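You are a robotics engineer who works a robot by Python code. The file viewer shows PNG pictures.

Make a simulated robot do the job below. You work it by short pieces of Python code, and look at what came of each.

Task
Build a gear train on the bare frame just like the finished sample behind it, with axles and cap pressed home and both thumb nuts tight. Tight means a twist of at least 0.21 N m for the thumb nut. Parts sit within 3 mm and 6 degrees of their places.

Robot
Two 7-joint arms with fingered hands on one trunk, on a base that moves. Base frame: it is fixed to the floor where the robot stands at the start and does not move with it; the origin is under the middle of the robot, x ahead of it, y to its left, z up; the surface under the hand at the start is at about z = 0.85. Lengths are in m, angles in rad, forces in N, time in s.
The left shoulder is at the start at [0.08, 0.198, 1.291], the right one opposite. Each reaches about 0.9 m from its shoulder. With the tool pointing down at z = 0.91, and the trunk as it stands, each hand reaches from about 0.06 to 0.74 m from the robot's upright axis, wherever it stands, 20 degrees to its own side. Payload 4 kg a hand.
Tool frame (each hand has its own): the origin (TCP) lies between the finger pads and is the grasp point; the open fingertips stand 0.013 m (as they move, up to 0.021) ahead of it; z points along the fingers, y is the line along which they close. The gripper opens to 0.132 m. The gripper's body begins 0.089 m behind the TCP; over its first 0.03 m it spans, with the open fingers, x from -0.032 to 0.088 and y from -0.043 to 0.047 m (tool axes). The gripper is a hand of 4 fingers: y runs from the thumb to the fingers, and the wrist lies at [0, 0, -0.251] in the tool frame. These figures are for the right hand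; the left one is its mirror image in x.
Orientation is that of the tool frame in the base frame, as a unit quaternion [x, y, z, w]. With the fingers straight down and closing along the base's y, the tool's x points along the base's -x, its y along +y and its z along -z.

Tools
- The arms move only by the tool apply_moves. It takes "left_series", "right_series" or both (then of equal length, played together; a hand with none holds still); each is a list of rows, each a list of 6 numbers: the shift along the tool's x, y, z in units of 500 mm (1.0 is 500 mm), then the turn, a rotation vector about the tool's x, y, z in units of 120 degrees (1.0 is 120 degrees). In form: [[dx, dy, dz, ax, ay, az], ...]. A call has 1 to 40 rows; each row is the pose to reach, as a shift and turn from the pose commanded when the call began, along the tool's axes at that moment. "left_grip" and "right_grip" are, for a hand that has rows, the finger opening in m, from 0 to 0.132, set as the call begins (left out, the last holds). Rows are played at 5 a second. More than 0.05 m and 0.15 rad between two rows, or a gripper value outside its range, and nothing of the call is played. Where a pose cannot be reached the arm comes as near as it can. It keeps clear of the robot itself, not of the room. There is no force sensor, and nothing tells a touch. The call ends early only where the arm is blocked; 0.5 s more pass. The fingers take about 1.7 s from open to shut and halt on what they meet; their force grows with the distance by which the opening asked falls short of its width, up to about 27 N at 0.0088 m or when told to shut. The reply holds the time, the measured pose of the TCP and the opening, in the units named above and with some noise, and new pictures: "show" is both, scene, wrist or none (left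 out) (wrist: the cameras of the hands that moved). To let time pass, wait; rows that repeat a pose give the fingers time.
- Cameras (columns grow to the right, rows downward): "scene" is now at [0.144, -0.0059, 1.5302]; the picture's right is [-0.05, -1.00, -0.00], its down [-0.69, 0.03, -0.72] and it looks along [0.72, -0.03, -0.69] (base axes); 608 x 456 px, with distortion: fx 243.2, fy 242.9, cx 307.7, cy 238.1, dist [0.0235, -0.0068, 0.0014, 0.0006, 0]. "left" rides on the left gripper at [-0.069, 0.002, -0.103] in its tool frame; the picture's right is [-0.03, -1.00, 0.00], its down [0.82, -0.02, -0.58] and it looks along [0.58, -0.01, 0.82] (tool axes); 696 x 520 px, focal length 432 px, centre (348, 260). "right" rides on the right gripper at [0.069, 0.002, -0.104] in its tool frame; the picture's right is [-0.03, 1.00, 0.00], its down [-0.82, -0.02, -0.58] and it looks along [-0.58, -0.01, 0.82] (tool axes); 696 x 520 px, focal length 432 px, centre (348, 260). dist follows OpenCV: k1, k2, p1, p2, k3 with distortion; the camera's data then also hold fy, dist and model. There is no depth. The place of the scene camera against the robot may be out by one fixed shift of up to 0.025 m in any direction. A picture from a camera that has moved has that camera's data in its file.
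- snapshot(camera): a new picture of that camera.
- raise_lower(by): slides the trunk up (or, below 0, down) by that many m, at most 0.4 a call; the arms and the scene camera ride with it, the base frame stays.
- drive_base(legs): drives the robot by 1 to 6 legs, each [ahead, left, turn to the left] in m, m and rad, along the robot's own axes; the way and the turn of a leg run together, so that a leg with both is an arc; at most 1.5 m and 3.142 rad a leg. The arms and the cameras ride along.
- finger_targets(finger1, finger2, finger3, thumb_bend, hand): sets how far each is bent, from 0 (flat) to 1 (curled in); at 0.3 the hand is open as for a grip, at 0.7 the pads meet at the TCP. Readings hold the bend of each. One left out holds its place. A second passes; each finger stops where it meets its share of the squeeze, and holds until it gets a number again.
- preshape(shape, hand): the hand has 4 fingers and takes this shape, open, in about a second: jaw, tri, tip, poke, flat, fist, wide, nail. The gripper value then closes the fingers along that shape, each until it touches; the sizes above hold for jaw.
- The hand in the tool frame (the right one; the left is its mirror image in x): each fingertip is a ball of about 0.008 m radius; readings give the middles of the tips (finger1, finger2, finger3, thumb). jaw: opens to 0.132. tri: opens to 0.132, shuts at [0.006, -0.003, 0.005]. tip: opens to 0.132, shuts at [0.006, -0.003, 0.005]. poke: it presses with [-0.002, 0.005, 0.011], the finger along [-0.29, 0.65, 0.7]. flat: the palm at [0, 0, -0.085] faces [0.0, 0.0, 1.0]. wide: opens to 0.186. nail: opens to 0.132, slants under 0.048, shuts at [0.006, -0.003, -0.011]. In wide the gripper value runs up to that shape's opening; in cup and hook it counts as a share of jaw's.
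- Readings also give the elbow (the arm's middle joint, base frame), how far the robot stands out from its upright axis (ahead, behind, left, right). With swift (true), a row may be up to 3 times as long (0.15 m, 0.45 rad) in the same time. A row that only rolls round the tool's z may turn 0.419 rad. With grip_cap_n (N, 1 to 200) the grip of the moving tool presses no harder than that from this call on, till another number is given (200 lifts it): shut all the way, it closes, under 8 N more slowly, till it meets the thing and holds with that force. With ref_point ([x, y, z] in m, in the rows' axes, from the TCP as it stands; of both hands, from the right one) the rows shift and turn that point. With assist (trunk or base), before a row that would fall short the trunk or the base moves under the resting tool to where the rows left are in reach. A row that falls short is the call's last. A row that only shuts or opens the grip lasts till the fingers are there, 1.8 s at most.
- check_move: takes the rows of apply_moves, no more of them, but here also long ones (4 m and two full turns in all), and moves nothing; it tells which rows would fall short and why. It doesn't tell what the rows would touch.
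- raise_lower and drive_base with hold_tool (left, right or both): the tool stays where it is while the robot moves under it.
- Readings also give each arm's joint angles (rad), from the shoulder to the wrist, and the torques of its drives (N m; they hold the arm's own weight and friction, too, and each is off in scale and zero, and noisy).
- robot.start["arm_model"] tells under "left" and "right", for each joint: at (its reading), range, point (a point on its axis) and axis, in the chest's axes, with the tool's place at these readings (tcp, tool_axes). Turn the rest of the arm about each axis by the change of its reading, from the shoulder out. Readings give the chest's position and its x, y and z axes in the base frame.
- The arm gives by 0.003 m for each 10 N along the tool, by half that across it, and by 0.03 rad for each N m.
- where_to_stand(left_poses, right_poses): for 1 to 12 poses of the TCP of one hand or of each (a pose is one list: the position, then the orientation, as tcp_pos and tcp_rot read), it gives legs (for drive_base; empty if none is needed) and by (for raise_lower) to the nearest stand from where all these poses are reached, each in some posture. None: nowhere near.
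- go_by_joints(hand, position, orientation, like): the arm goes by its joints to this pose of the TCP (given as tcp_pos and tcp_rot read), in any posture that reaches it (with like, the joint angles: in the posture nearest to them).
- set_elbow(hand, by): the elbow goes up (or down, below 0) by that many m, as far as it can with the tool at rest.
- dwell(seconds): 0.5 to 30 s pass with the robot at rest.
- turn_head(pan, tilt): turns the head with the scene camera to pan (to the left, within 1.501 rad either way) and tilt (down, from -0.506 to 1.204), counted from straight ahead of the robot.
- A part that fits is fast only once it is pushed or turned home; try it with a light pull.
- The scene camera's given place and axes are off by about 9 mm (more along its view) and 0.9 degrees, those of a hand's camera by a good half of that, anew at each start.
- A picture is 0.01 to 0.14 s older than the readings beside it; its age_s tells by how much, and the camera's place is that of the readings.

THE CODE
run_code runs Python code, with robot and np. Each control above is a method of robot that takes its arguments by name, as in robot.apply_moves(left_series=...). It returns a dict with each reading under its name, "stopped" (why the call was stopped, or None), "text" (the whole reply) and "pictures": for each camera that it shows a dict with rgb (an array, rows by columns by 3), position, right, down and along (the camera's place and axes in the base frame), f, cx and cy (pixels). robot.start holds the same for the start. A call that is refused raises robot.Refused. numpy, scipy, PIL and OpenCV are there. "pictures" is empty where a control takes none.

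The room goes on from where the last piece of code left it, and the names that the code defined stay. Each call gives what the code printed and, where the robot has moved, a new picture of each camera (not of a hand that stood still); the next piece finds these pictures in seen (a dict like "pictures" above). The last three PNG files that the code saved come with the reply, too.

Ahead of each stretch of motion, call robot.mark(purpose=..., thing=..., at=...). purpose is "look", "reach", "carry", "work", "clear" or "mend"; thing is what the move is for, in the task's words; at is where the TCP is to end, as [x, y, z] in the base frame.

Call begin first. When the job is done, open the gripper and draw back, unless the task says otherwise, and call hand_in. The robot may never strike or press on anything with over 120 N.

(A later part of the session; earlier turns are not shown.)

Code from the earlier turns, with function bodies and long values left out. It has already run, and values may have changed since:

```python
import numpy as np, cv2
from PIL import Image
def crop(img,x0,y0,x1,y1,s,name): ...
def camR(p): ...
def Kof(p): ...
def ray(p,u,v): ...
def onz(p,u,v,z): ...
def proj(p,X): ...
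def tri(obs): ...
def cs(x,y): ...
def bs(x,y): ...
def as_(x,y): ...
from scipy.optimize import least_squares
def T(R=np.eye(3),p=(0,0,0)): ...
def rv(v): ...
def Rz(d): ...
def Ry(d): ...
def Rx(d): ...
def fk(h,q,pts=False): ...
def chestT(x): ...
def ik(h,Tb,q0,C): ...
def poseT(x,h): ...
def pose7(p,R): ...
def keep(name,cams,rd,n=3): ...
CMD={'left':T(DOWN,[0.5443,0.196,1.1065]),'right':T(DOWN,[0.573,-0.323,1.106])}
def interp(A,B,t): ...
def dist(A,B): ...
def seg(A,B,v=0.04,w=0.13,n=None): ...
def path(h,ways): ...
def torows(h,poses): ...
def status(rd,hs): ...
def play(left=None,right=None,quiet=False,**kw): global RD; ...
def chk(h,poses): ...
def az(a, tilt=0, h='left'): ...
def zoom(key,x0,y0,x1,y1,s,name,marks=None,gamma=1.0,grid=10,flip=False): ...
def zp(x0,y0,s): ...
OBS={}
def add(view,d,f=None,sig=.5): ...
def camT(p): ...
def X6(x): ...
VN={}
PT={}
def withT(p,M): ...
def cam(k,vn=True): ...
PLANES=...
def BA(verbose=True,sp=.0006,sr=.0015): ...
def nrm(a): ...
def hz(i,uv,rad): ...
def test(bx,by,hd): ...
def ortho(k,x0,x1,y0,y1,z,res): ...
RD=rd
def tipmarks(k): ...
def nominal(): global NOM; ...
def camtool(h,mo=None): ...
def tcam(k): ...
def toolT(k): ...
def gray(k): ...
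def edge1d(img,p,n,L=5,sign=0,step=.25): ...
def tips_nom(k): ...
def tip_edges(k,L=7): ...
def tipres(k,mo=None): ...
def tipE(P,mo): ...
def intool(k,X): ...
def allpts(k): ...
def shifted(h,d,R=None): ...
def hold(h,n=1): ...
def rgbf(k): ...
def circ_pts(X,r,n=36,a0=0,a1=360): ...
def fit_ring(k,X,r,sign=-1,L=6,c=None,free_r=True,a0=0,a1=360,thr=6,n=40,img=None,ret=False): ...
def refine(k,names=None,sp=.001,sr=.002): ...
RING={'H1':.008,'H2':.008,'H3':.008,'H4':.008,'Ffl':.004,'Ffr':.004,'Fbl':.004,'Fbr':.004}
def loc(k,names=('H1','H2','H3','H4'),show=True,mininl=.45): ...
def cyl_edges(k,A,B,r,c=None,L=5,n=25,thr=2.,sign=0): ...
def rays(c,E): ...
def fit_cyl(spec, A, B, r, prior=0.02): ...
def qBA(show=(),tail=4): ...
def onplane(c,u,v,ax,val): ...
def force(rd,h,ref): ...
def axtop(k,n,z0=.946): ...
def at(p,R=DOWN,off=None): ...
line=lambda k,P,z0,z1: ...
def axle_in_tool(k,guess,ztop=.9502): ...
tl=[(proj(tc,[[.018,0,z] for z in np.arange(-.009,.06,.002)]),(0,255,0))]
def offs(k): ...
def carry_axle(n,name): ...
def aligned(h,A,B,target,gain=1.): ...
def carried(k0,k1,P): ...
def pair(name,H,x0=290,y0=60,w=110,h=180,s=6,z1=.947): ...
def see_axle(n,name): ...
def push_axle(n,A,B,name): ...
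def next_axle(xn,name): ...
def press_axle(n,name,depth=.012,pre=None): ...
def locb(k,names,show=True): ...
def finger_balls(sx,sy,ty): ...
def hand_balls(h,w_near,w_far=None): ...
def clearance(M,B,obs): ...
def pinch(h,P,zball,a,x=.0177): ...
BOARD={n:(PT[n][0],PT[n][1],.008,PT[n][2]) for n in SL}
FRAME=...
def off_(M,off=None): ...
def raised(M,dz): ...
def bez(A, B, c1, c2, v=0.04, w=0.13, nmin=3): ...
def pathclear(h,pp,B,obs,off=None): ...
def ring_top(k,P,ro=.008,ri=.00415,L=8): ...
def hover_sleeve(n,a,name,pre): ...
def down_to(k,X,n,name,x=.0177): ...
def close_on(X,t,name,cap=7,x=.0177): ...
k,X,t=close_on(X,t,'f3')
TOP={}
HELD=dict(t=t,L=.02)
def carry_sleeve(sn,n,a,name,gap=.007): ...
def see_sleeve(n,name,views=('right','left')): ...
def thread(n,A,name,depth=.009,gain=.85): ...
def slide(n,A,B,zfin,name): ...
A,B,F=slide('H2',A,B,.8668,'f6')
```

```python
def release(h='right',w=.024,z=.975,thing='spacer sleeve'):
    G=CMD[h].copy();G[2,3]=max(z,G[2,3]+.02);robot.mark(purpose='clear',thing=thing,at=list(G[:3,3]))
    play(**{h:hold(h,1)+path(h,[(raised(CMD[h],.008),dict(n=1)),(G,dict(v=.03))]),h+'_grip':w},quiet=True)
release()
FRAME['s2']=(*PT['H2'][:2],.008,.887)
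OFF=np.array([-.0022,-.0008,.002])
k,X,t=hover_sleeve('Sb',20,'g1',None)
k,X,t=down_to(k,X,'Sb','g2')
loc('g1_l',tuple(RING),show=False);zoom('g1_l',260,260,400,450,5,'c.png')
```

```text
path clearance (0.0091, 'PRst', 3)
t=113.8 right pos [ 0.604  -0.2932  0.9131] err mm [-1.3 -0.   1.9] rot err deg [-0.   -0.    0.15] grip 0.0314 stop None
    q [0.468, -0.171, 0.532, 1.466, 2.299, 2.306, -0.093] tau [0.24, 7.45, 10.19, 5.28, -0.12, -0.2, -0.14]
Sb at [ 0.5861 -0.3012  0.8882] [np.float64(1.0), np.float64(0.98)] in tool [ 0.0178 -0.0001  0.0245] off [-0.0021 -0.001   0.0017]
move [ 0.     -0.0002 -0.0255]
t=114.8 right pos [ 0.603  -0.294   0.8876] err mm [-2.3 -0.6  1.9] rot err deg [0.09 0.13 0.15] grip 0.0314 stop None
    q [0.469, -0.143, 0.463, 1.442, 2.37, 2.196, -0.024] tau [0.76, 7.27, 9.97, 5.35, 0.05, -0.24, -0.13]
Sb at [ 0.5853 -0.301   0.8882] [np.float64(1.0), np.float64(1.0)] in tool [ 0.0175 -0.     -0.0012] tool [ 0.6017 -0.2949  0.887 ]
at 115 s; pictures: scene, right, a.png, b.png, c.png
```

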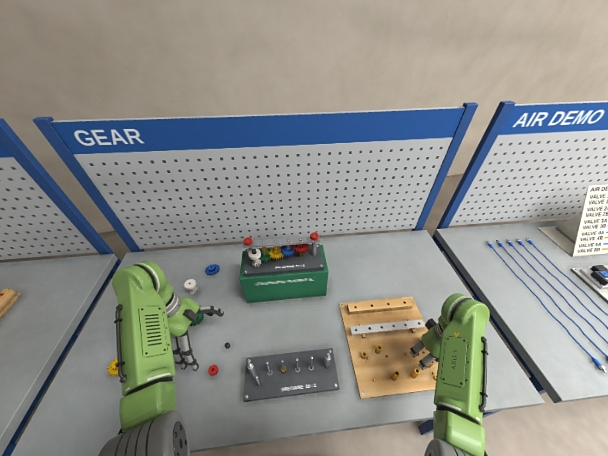

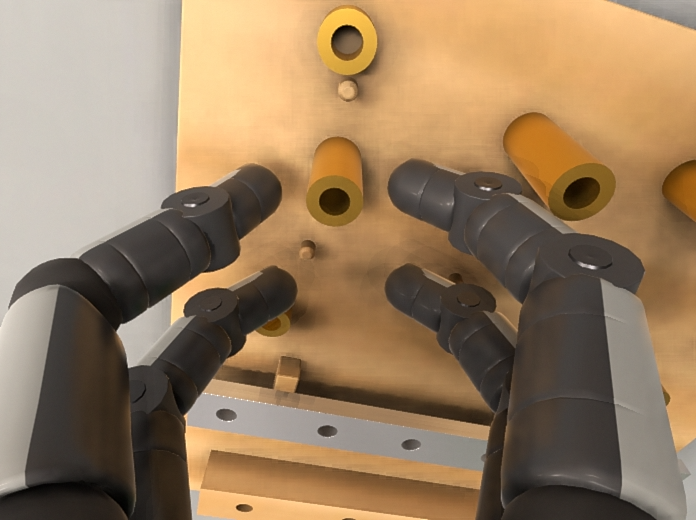

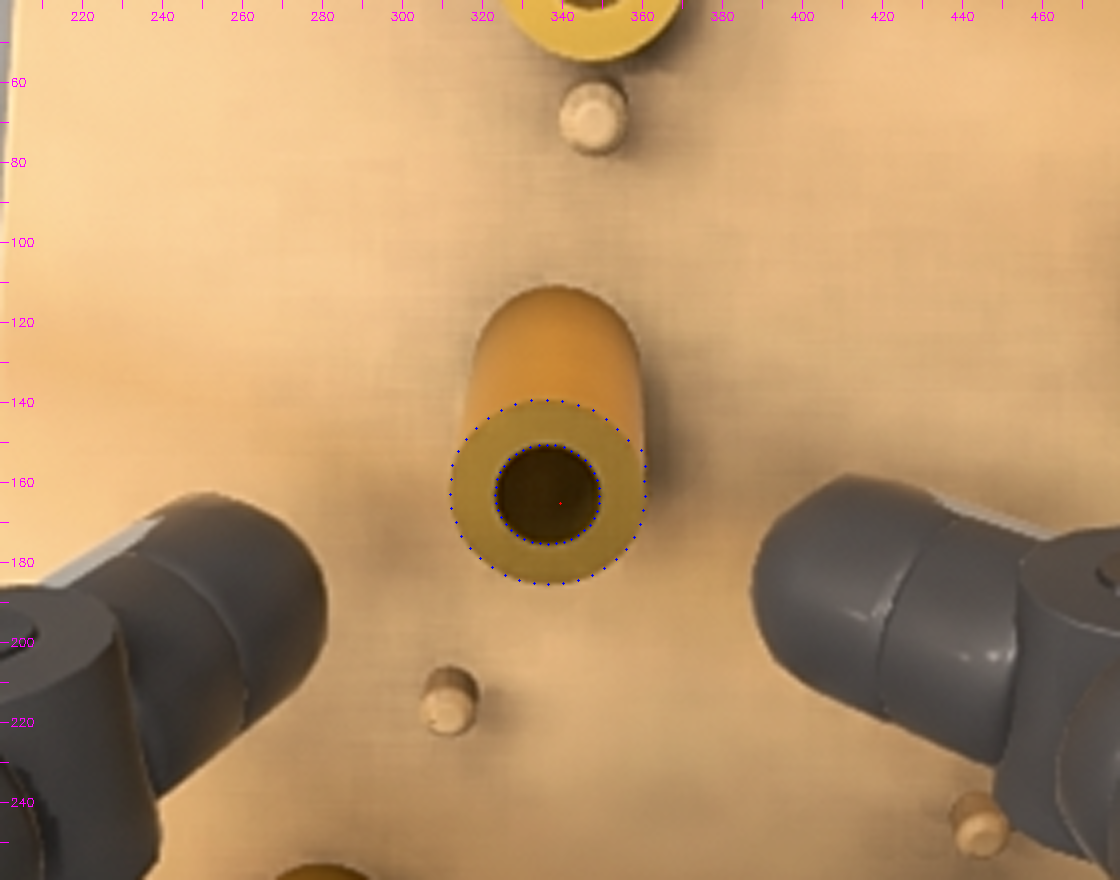

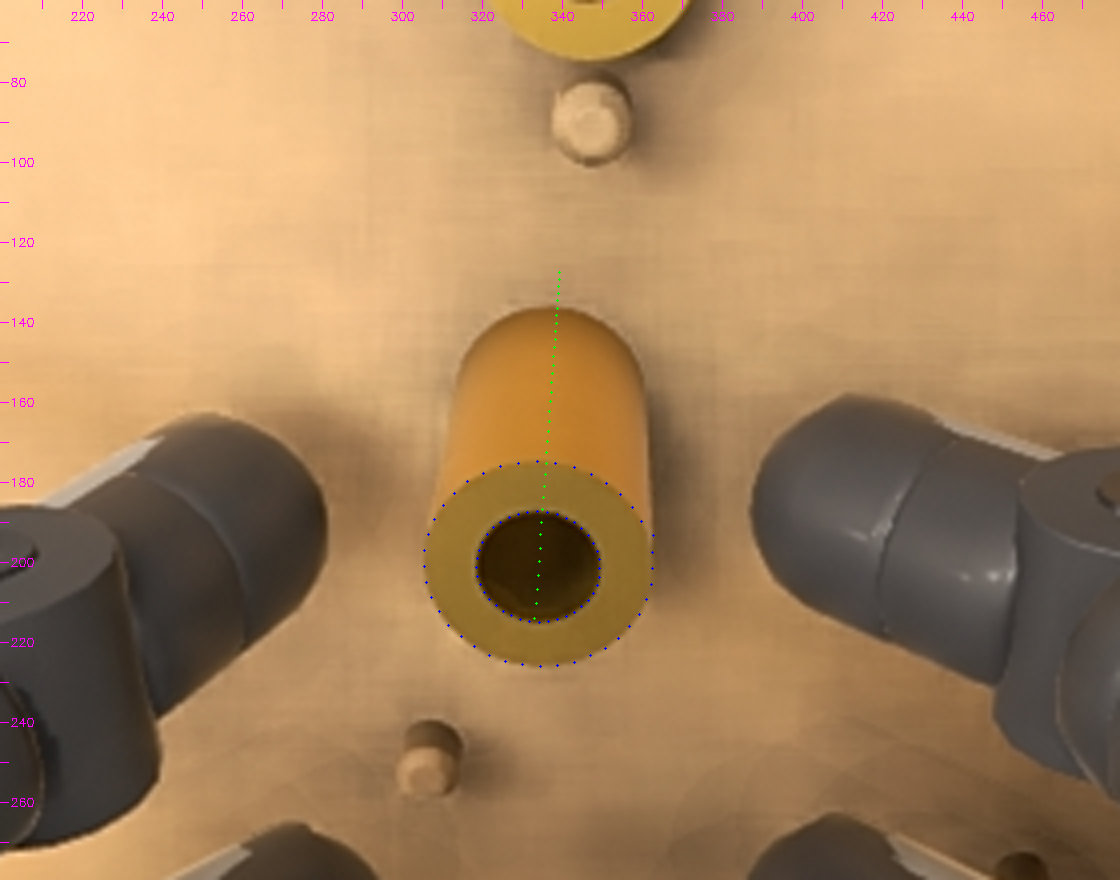

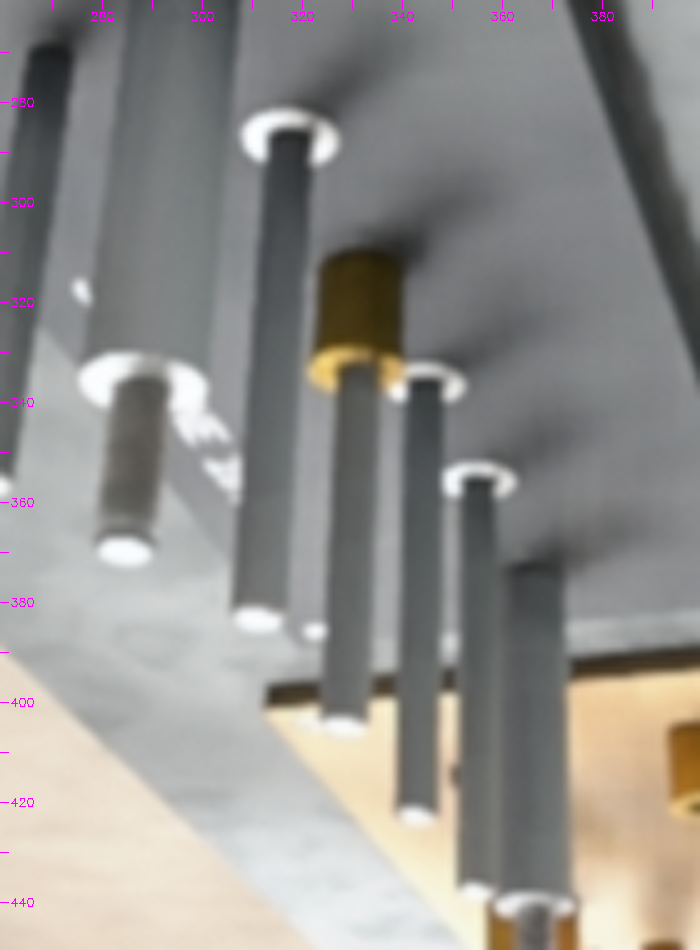

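```python
for i in range(1,5): PT[f'T{i}']=np.r_[PT[f'H{i}'][:2],.9457]
PT['TP']=PT['PIN']-[0,0,.0013];PT['TL']=PT['PL']-[0,0,.0012];PT['TR']=PT['PR']-[0,0,.0012]
LM={**{f'H{i}':(.0075,-1) for i in range(1,5)},**{n:(.0044,-1) for n in('Ffl','Ffr','Fbl','Fbr')},**{n:(.00375,0) for n in('T1','T2','T3','T4','TP')},'TL':(.004,0),'TR':(.004,0)}
def loc2(k,names=None,show=True,mininl=.72,L0=7):
    names=[n for n in(names or LM) if n in LM];got=[];e=np.zeros(1)
    for it in range(3):
        got=[]
        for n in names:
            OBS.pop((k,n),None);c=cam(k);u=proj(c,PT[n])[0]
            if not(8<u[0]<688 and 8<u[1]<512) or (PT[n]-c['position'])@c['along']<0: continue
            o=fit_ring(k,PT[n],LM[n][0],sign=LM[n][1],L=(L0,3,2.5)[it],free_r=False,thr=5)
            if o and o['inl']>=(mininl if n[0]!='H' else .6): OBS[(k,n)]=(*o['uv'],.3 if n[0]=='H' else .5 if n[0]=='F' else .7);got.append(n)
        if got: e=refine(k)
    if show: print(k,got,'res',np.round(np.abs(e).max(),2),'vn',np.round(VN.get(k,0)*1000,1))
    return got
for k in('f4_r','f5_r','e4_r','e4p_r','d7_r','d3_r','e2_r','e3_r','a9_r','a5_r'):
    ns=[n for n in LM if not(n=='T4' and k in('d7_r','d3_r','e2_r','e3_r')) and not(n in('T2','T3','T4') and k[0]=='a') and not(n=='T1' and k[0]=='a')]
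    loc2(k,ns)
PLANES.append(['T1','T2','T3','T4']);PLANES.append(['TL','TR'])
for key in [k for k in OBS if k[0] in('a6_l','a7_l','a9_l','a10_l','a12_l','b3_l','b4_l','b5_l','c1_l','c3_l','c4_l','c5_l','d1_l','d3_l','d4_l','d7_l','d8_l','d9_l','f1_l','f4_l','f5_l','f6_l','f6_r','g1_l','b2_r','c2_r')]: OBS.pop(key)
qBA(list(LM)+['PL','PR','PLs'])
```

```text
f4_r ['H1', 'H2', 'H3', 'H4', 'Ffl', 'T3', 'T4', 'TP'] res 0.91 vn [-0.4  0.5  0.5 -2.2 -0.4 -0.1]
f5_r ['H1', 'H2', 'H3', 'Ffl', 'T4', 'TP'] res 1.68 vn [-0.3 -0.3  0.  -2.5 -0.7 -1.1]
e4_r ['H1', 'H2', 'H3', 'H4', 'T2', 'T3', 'TR'] res 0.89 vn [-0.6 -0.1  1.4  0.2  1.3  0.2]
e4p_r ['H1', 'H2', 'H3', 'H4', 'Fbr', 'T2', 'T3', 'TR'] res 0.87 vn [-1.1 -0.   1.2 -1.8  0.9  1.6]
d7_r ['H1', 'H2', 'H3', 'H4', 'T2', 'T3', 'TR'] res 0.78 vn [-0.5 -0.6 -0.1 -0.1  2.   1.1]
d3_r ['H1', 'H2', 'H3', 'H4', 'Fbr', 'T2', 'T3', 'TR'] res 0.93 vn [ 1.4  1.6 -1.   1.3  0.1  0.3]
e2_r ['H1', 'H2', 'H3', 'H4', 'Fbl', 'Fbr', 'T1', 'T3', 'TP', 'TL'] res 1.41 vn [ 0.2 -0.1 -0.9 -1.6  0.8 -0.7]
e3_r ['H1', 'H2', 'H3', 'H4', 'Fbl', 'Fbr', 'T1', 'T2', 'TR'] res 1.06 vn [-0.  -0.8  0.8 -0.6 -0.6  1.6]
a9_r ['H1', 'H2', 'H3', 'H4', 'TP', 'TL'] res 1.61 vn [-0.1  0.   0.4 -1.7  1.8 -0.3]
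a5_r ['H1', 'H2', 'H3', 'H4', 'Fbl', 'Fbr', 'TP', 'TL'] res 1.94 vn [-0.5  0.6  0.7 -1.4  0.8  0.7]
left [-1.3 -1.  -1.3 -8.2  0.6 -6.4] +- [0.3 0.3 0.4 1.2 1.3 1.1]
right [  4.5  -2.   -5.7  -4.3 -10.8  -1.4] +- [0.2 0.3 0.4 1.6 1.1 0.9]
scene [-10.4   7.2   7.  -12.1  -5.3   0.5] +- [4.6 4.6 1.8 5.8 5.5 2.7]
d3_r rms 0.47 worst T3 [1.1 1.3] vn [ 1.6  1.5 -1.   0.9 -0.2 -0.3]
p4_l rms 0.30 worst Ffr [0.5 0.1] vn [-0.2 -0.1  0.1 -0.  -0.1 -0.3]
Fbl [0.6196 0.2462 0.8664] [0.3 0.3 0.5]
Fbr [ 0.6353 -0.0053  0.8664] [0.3 0.4 0.5]
Ffl [0.5257 0.2404 0.8664] [0.3 0.3 0.5]
Ffr [ 0.5414 -0.0112  0.8663] [0.4 0.5 0.5]
H1 [0.5827 0.1793 0.8662] [0.2 0.2 0.4]
H2 [0.5853 0.1384 0.8662] [0.2 0.2 0.4]
H3 [0.5879 0.0975 0.8662] [0.2 0.2 0.4]
H4 [0.5905 0.0566 0.8662] [0.2 0.2 0.5]
PL [0.5797 0.2257 0.9576] [0.2 0.2 0.5]
PLs [0.5797 0.2258 0.9353] [0.2 0.2 0.5]
PR [0.5931 0.01   0.9576] [0.6 0.6 0.5]
T1 [0.5828 0.1794 0.9461] [0.3 0.3 0.5]
T2 [0.5851 0.1384 0.9461] [0.3 0.3 0.5]
T3 [0.5878 0.0977 0.9461] [0.3 0.2 0.5]
T4 [0.5905 0.0568 0.9461] [0.3 0.3 0.5]
TL [0.5798 0.2258 0.956 ] [0.4 0.4 0.8]
TP [0.5522 0.2066 0.9361] [0.2 0.3 0.7]
TR [0.5934 0.0102 0.956 ] [0.4 0.4 0.8]
at 115 s; pictures: none, as the robot has not moved
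```

```python
ZP=PT['H1'][2]
for i in range(1,5): TOP[f'H{i}']=np.r_[(PT[f'H{i}'][:2]+PT[f'T{i}'][:2])/2,.9473]
LM.pop('H2')
def see_sleeve(n,name,views=('right','left')):
    keep(name,list(views),RD);kr,kl=name+'_r',name+'_l';loc2(kr,[m for m in LM if m!='T'+n[1]])
    if 'left' in views: loc2(kl,[m for m in LM if m[0] in 'HF'],show=False,mininl=.6)
    M=toolT(kr);L=HELD['L'];t=HELD['t'];P=(M@np.r_[t,1])[:3]
    B,mk,inl=ring_top(kr,P,L=6);dv=-M[:3,2];A0=B-dv*L
    cr=cam(kr);a0=np.degrees(np.arctan2(*(cr['position']-A0)[1::-1]))
    o=fit_ring(kr,A0,.008,sign=0,L=4,thr=3,free_r=False,a0=a0-62,a1=a0+62,n=24)
    A=o['X'] if o and o['inl']>.6 else A0
    if o: mk.append((o['E'],(0,255,0)))
    print('tool',M[:3,3],'off',offs(kr),'top in tool',intool(kr,B),inl,o and o['inl']);print('bottom err mm',(A-TOP[n])*1000,'lean',np.round(np.degrees((B-A)[:2]/L),2))
    ims=[zoom(kr,270,80,410,250,6,None,marks=mk+[line(kr,PT[n],.867,.947)],gamma=.8)]
    if 'left' in views:
        cl=cam(kl);u=proj(cl,A)[0].astype(int);v0=max(0,min(u[1]-70,520-170));u[0]=np.clip(u[0],50,645)
        ims.append(zoom(kl,u[0]-50,v0,u[0]+50,v0+170,6,None,marks=[line(kl,PT[n],.867,.947),(proj(cl,circ_pts(A,.008,24)),(255,0,255)),(proj(cl,circ_pts(B,.008,24)),(255,0,255))]))
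    Image.fromarray(np.hstack(ims)).save('a.png');return A,B
def gripped(h='right',lo=.022):
    tp=np.array(RD[h+'_fingertips']);return tp[0,1]-tp[3,1]>lo
k,X,t=close_on(X,t,'g3');assert gripped() and abs(t[0]-.0177)<.002
HELD=dict(t=t,L=.03)
A,B=carry_sleeve('Sb','H3',30,'g4')
```

```text
t=116.1 right pos [ 0.6029 -0.294   0.8878] err mm [-2.4 -0.6  2.1] rot err deg [0.09 0.13 0.15] grip 0.0117 stop None
    q [0.469, -0.145, 0.463, 1.443, 2.37, 2.196, -0.024] tau [0.74, 7.58, 9.79, 5.13, -0.08, -0.14, -0.16]
[[0.0177, 0.0139, 0.0045], [-0.0177, 0.0095, 0.0049], [-0.0179, -0.0101, 0.0048], [0.0166, -0.0158, 0.0046]]
held [ 0.5861 -0.3017  0.8882] [np.float64(1.0), np.float64(1.0)] in tool [ 0.017  -0.0011 -0.001 ]
path clearance (0.0155, 'H3', 11)
t=119.7 right pos [0.6013 0.1082 0.9857] err mm [-2.9  0.3  4.4] rot err deg [-0.17  0.19 -0.2 ] grip 0.0084 stop None
    q [-0.621, -0.161, 0.84, 1.269, 2.117, 2.548, 0.648] tau [1.08, 9.02, 11.26, 5.05, 0.06, -0.2, -0.15]
[[0.0184, 0.0119, 0.0051], [-0.0174, 0.006, 0.0039], [-0.0179, -0.0055, 0.0035], [0.0181, -0.0131, 0.0045]]
g4_r ['H1', 'H3', 'H4', 'Ffl', 'Fbr', 'T4', 'TP', 'TL', 'TR'] res 0.77 vn [ 0.8 -0.1 -0.1  1.1  0.7  2. ]
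tool [0.6011 0.1077 0.9857] off [-0.0031  0.      0.0044] top in tool [ 0.0187 -0.0012 -0.001 ] [np.float64(1.0), np.float64(0.55)] 1.0
bottom err mm [-2.8653 -0.4039  9.5114] lean [0.93 0.28]
at 120 s; pictures: scene, right, c.png, a.png
```

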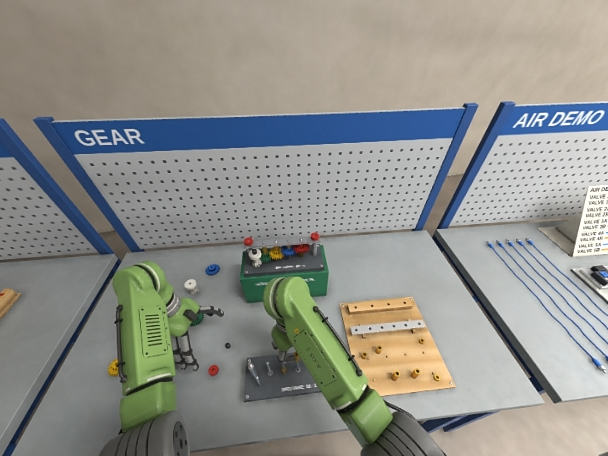

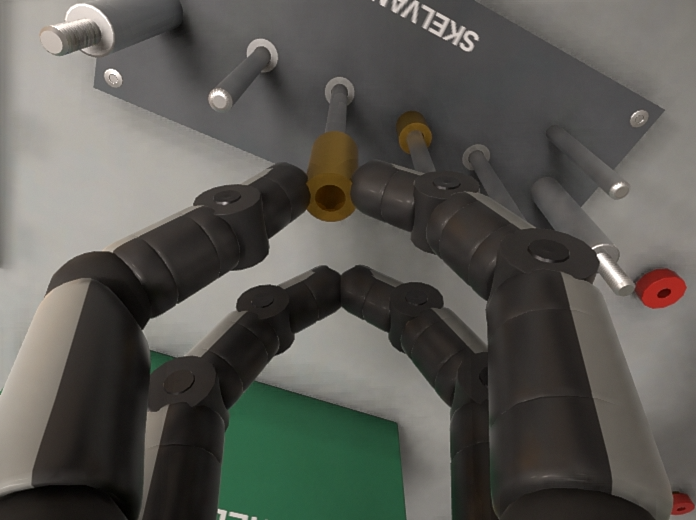

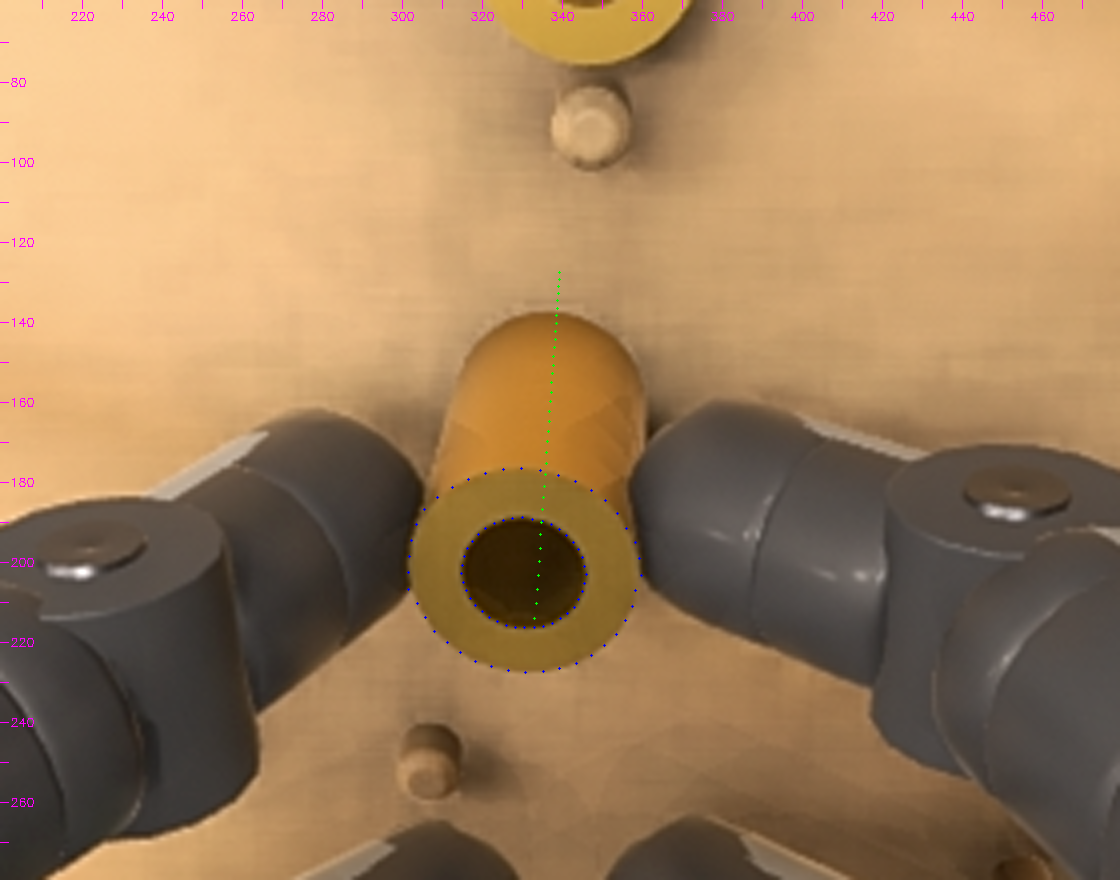

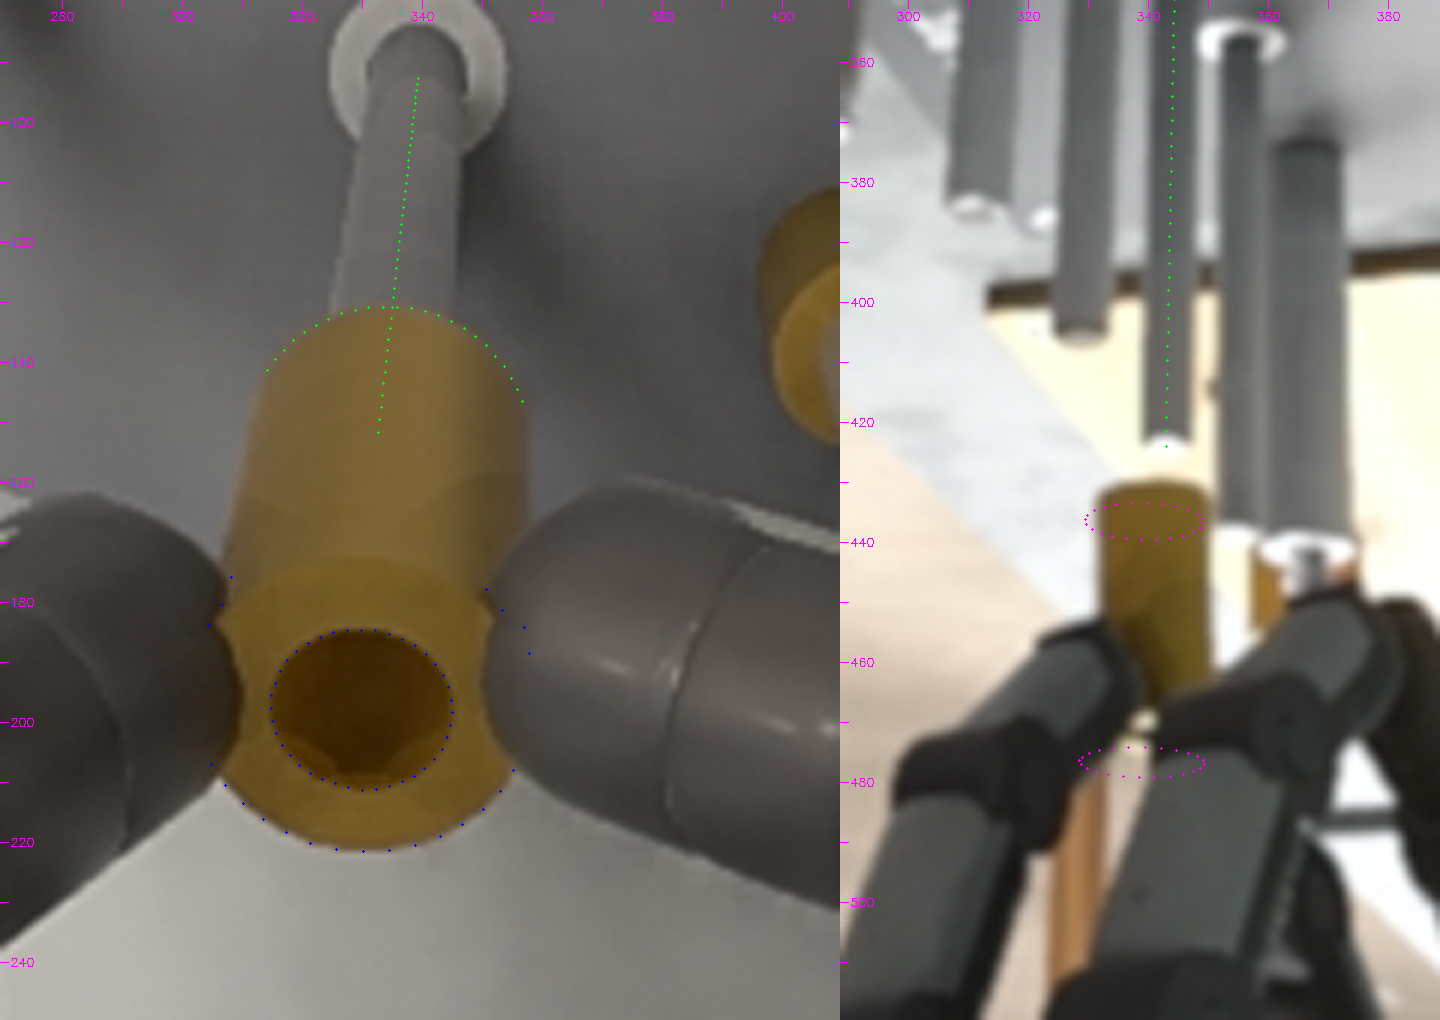

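```python
def refit_z(name,n,use_left=True):
    kr,kl=name+'_r',name+'_l';M=toolT(kr);L=HELD['L'];t=HELD['t'];cr=cam(kr)
    B,mk,inl=ring_top(kr,(M@np.r_[t,1])[:3],L=6);uvB=proj(cr,B)[0];A0=B+M[:3,2]*L
    a0=np.degrees(np.arctan2(*(cr['position']-A0)[1::-1]));o=fit_ring(kr,A0,.008,sign=0,L=4,thr=3,free_r=False,a0=a0-62,a1=a0+62,n=24);uvA=o['uv']
    tb=onplane(tcam(kr),*uvB,0,t[0]);dz_x=tb[2]-t[2];dz=dz_x;dl=None
    if use_left:
        cl=cam(kl);A=onz(cr,*uvA,A0[2]-dz_x);a1=np.degrees(np.arctan2(*(cl['position']-A)[1::-1]))
        E=[edge1d(rgbf(kl),q,np.array([0,-1.]),4)[0] for q in proj(cl,circ_pts(A,.008,9,a1-45,a1+45))]
        def f(x):
            Az=onz(cr,*uvA,A0[2]-x[0]);return np.array([nrm(onz(cl,*e,Az[2])[:2]-Az[:2])-.008 for e in E])*1000
        dl=least_squares(f,[dz_x],x_scale=.001,loss='soft_l1',f_scale=.5).x[0]+.0003
        dz=(dl+dz_x)/2 if abs(dl-dz_x)<.002 else dz_x
    B=onz(cr,*uvB,B[2]-dz);A=onz(cr,*uvA,A0[2]-dz);HELD['t']=intool(kr,B)
    print('slip mm: by x',round(dz_x*1000,1),'by side view',dl and round(dl*1000,1),'t',HELD['t'],'bottom err mm',(A-TOP[n])*1000,'lean',np.round(np.degrees((B-A)[:2]/L),2));return A,B
A,B=refit_z('g4','H3')
A,B,F=thread('H3',A,'g5')
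```

```text
slip mm: by x 3.2 by side view 3.1 t [ 0.017  -0.0014  0.0022] bottom err mm [-1.6927  0.0587  6.34  ] lean [1.58 0.54]
t=121.0 right pos [0.6028 0.1084 0.9691] err mm [-2.9  0.6  3.1] rot err deg [-0.17  0.19 -0.23] grip 0.0084 stop None
    q [-0.616, -0.136, 0.768, 1.283, 2.175, 2.477, 0.7] tau [0.58, 9.59, 11.54, 5.31, -0.04, -0.22, -0.16]
F [-0.6332 -1.4469  0.1604] [[0.0184, 0.0119, 0.0051], [-0.0174, 0.006, 0.0039], [-0.0179, -0.0055, 0.0035], [0.0181, -0.0131, 0.0045]]
g5_r ['H1', 'H3', 'H4', 'Ffl', 'Fbr', 'T4', 'TP', 'TL', 'TR'] res 0.78 vn [ 0.7  0.4  0.2  0.4 -0.7  1.2]
tool [0.603  0.1068 0.9692] off [-0.0028 -0.0004  0.0032] top in tool [ 0.017  -0.0014  0.0022] [np.float64(1.0), np.float64(0.62)] 1.0
bottom err mm [  0.0192  -0.6533 -10.218 ] lean [1.96 0.31]
at 121 s; pictures: scene, right, a.png
```

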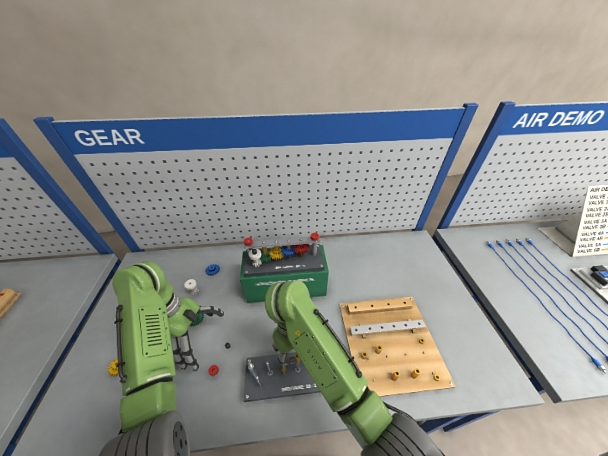

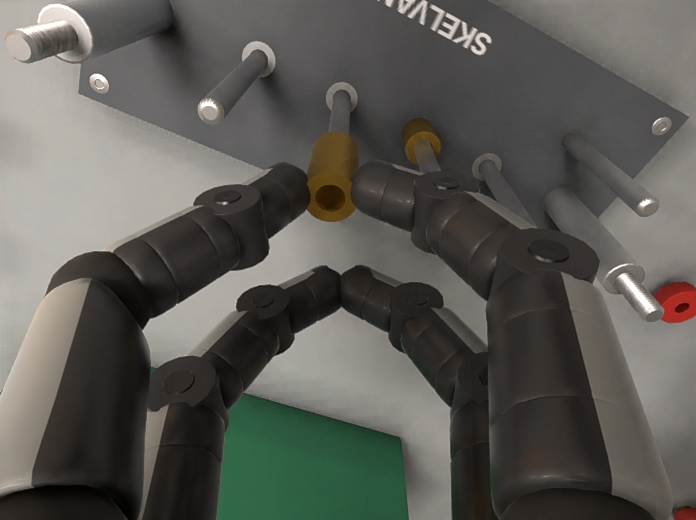

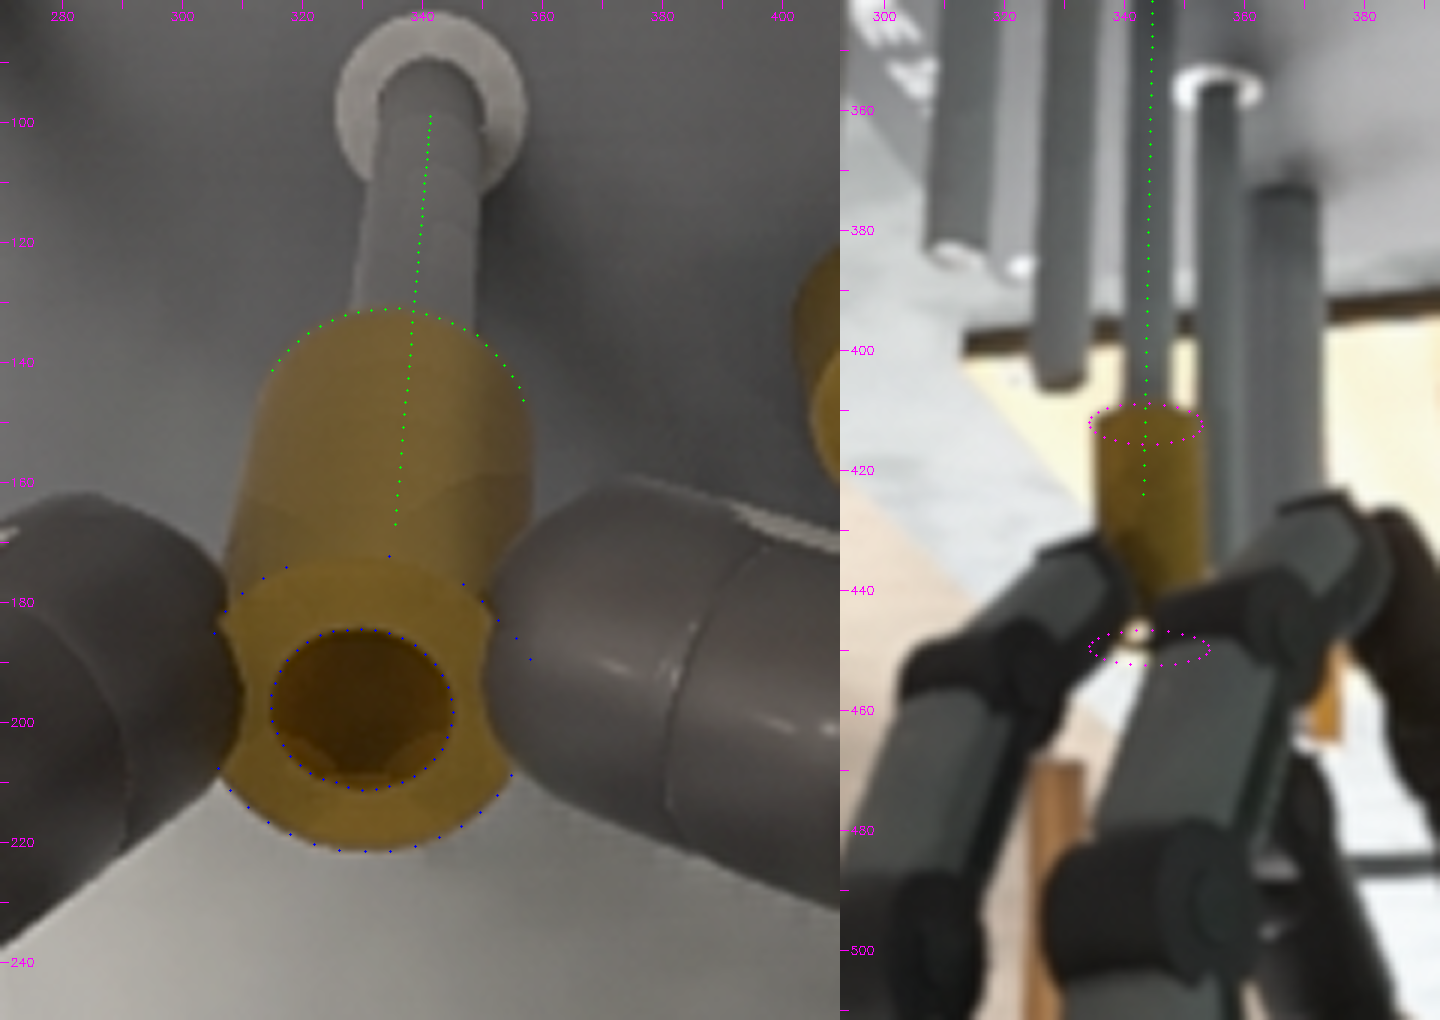

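```python
A,B,F=slide('H3',A,B,ZP,'g6')
assert abs(A[2]-ZP)<.005 and nrm(F)<8
release();FRAME['s3']=(*PT['H3'][:2],.008,.897);LM.pop('H3')
def down_to(k,X,n,name,x=.0177,below=.008):
    zb=max(PT[n][2]-below,.8668);M=toolT(k);want=np.array([X[0],X[1],zb]);now=(M@[x,0,.005,1])[:3];d=want-now;print('move',d);assert nrm(d[:2])<.007
    play(right=path('right',[(shifted('right',[d[0],d[1],d[2]*.4]),dict(n=1)),(shifted('right',d),dict(n=2))]))
    keep(name,['right'],RD);k=name+'_r';X2,mk,inl=ring_top(k,X);t=intool(k,X2);print(n,'at',X2,inl,'in tool',t,'tool',toolT(k)[:3,3])
    zoom(k,200,60,480,280,3,'b.png',marks=mk+tl,gamma=.9);return k,X2,t
def close_on(X,t,name,cap=7.5,x=.0177):
    M=CMD['right'];d=M[:3,:3]@np.array([t[0]-x,t[1]*.7,0]);assert nrm(d)<.003,d
    if abs(t[0]-x)>.0012: play(right=[shifted('right',d)],quiet=True)
    rd=play(right=hold('right',4),right_grip=0.0,grip_cap_n=cap);print(rd['right_fingertips'])
    keep(name,['right'],RD);k=name+'_r';X2,mk,inl=ring_top(k,X);t=intool(k,X2);print('held',X2,inl,'in tool',t)
    zoom(k,200,60,480,280,3,'c.png',marks=mk+tl,gamma=.9);return k,X2,t
k,X,t=hover_sleeve('Se',30,'h1',None)
k,X,t=down_to(k,X,'Se','h2')
k,X,t=close_on(X,t,'h3');assert gripped() and abs(t[0]-.0177)<.002
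```

```text
t=122.7 right pos [0.602  0.107  0.8981] err mm [-3.  -1.1  1.8] rot err deg [-0.17  0.19 -0.23] grip 0.0084 stop None
    q [-0.618, -0.063, 0.538, 1.274, 2.375, 2.18, 0.902] tau [0.26, 9.24, 11.02, 5.42, -0.19, -0.06, -0.28]
F [ 0.8377  0.1044 -0.0032] [[0.0184, 0.0119, 0.0051], [-0.0174, 0.006, 0.0039], [-0.0179, -0.0055, 0.0035], [0.0181, -0.0131, 0.0045]]
g6_r ['H4', 'T4'] res 0.08 vn [ 0.5  0.1  0.6 -0.2  0.1 -0.1]
tool [0.6023 0.1073 0.8986] off [-0.0028 -0.0009  0.0021] top in tool [ 0.017  -0.0016  0.0022] [np.float64(0.7)] 1.0
bottom err mm [ -0.2162  -0.0026 -80.757 ] lean [ 1.32 -0.31]
bottom above seat mm 0.3315021417671371
path clearance (0.0085, 'PRst', 3)
t=127.2 right pos [ 0.5728 -0.1762  0.9248] err mm [-0.5 -1.7  3.6] rot err deg [ 0.05  0.25 -0.2 ] grip 0.0301 stop None
    q [0.164, -0.527, 0.817, 1.529, 2.304, 2.295, 0.047] tau [-0.17, 4.12, 9.75, 5.31, -0.15, -0.21, -0.16]
Se at [ 0.5543 -0.1843  0.8982] [np.float64(1.0), np.float64(1.0)] in tool [0.0174 0.0009 0.026 ] off [-0.0022 -0.0018  0.0032]
move [-0.0002  0.0009 -0.029 ]
t=128.2 right pos [ 0.5706 -0.1746  0.8954] err mm [-2.4 -0.9  3.1] rot err deg [-0.09  0.33 -0.23] grip 0.0301 stop None
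    q [0.157, -0.489, 0.723, 1.511, 2.379, 2.175, 0.131] tau [0.93, 4.04, 9.05, 5.48, 0.01, -0.19, -0.17]
Se at [ 0.5554 -0.1844  0.8982] [np.float64(1.0), np.float64(1.0)] in tool [ 0.0168 -0.0014 -0.0025] tool [ 0.5693 -0.1748  0.8957]
t=130.1 right pos [ 0.5705 -0.1745  0.8949] err mm [-2.5 -0.8  2.6] rot err deg [-0.06  0.22 -0.2 ] grip 0.0084 stop None
    q [0.157, -0.49, 0.719, 1.513, 2.381, 2.169, 0.134] tau [0.54, 4.65, 9.63, 5.44, -0.11, -0.09, -0.18]
[[0.0175, 0.0133, 0.0048], [-0.0179, 0.0057, 0.0042], [-0.0178, -0.0057, 0.0037], [0.0182, -0.0144, 0.0053]]
held [ 0.5549 -0.1838  0.8982] [np.float64(1.0), np.float64(1.0)] in tool [ 0.0161 -0.0001 -0.003 ]
at 130 s; pictures: scene, right, a.png, b.png, c.png
```

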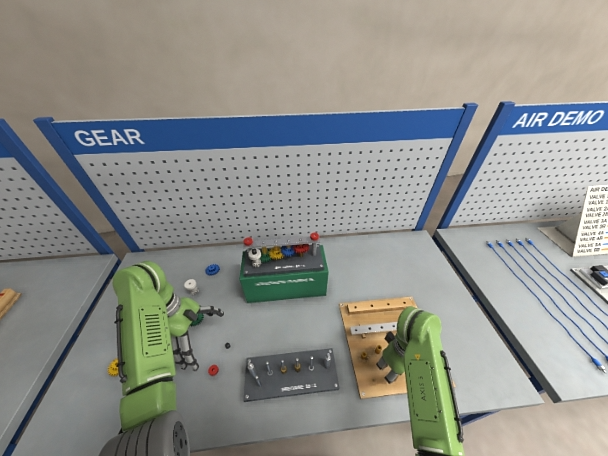

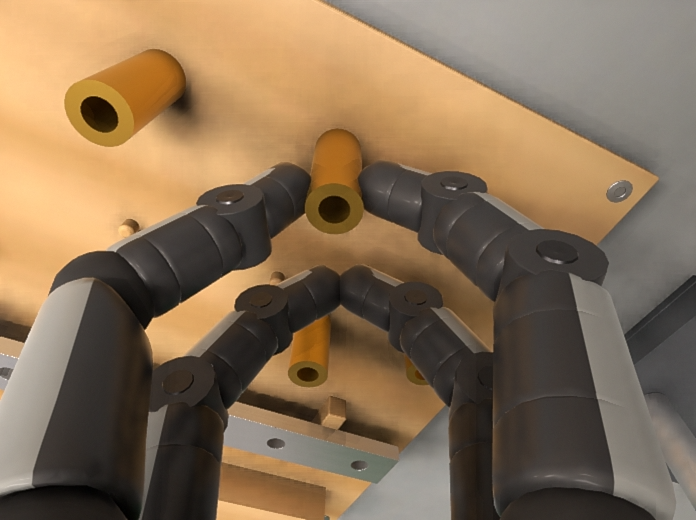

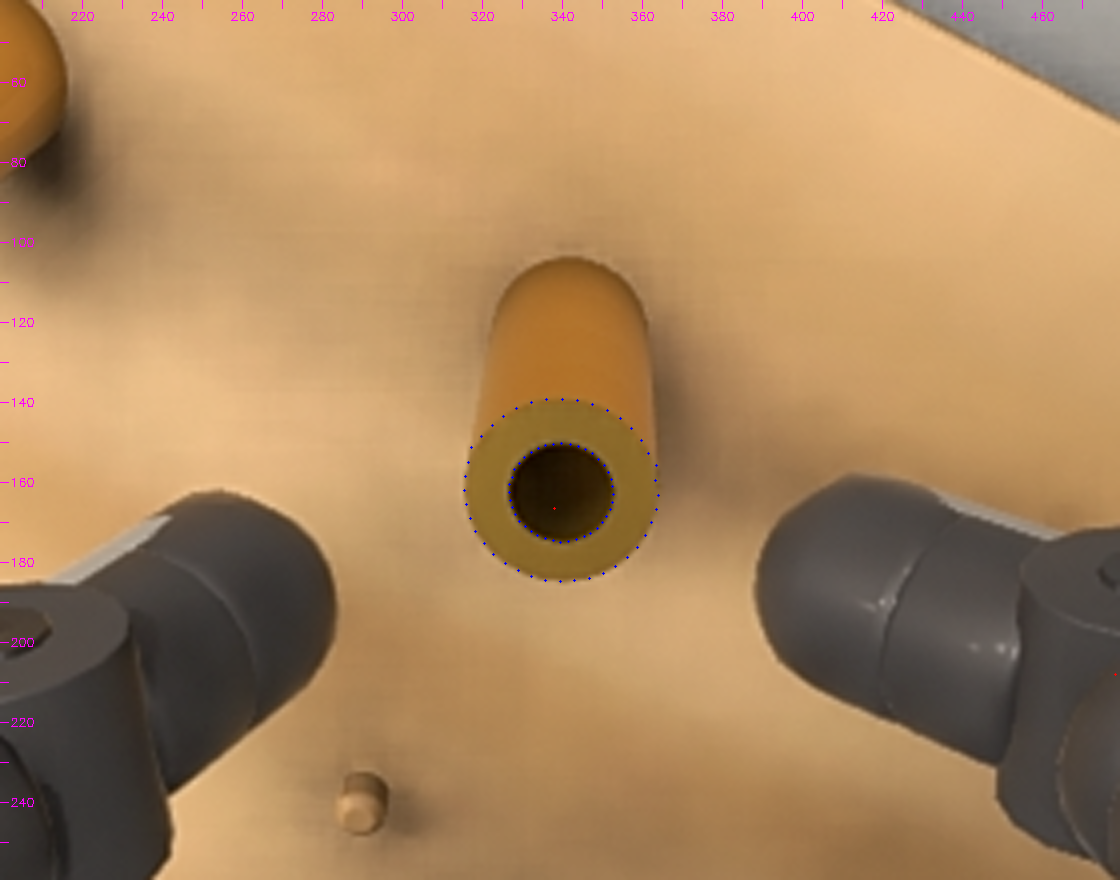

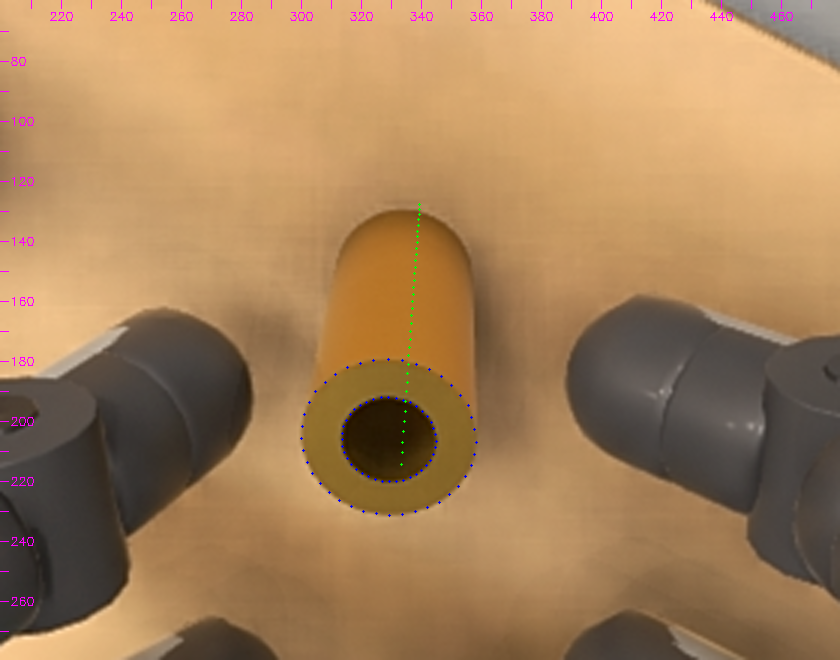

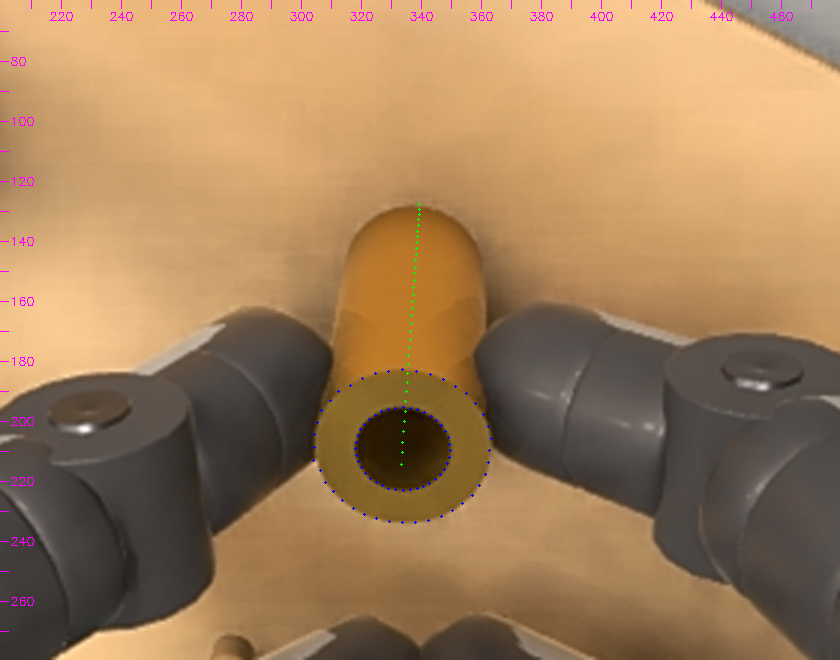

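```python
OFF=np.array([-.0026,-.0003,.003])
HELD=dict(t=t,L=.04)
A,B=carry_sleeve('Se','H4',30.5,'h4')
A,B=refit_z('h4','H4')
```

```text
path clearance (0.012199999999999999, 'PRst', 7)
t=132.8 right pos [0.6037 0.0652 0.9895] err mm [-3.2 -0.1  1.2] rot err deg [-0.11 -0.03 -0.12] grip 0.0077 stop None
    q [-0.525, -0.298, 0.983, 1.26, 2.129, 2.532, 0.555] tau [0.98, 8.19, 11.51, 5.28, 0.01, -0.17, -0.16]
[[0.0175, 0.0133, 0.0048], [-0.0179, 0.0057, 0.0042], [-0.0178, -0.0057, 0.0037], [0.0174, -0.0133, 0.0056]]
h4_r ['H1', 'H4', 'TR'] res 0.17 vn [ 0.7 -0.4  0.   0.8  0.4  0.4]
tool [0.6037 0.0643 0.9906] off [-0.0032 -0.0007  0.0018] top in tool [ 0.016  -0.0005 -0.003 ] [np.float64(1.0), np.float64(1.0)] 1.0
bottom err mm [-2.0016 -1.1784  6.3116] lean [2.3  0.36]
slip mm: by x -0.2 by side view -1.6 t [ 0.0165 -0.0004 -0.0039] bottom err mm [-2.3198 -1.3187  7.2082] lean [2.11 0.28]
at 133 s; pictures: scene, right, a.png
```

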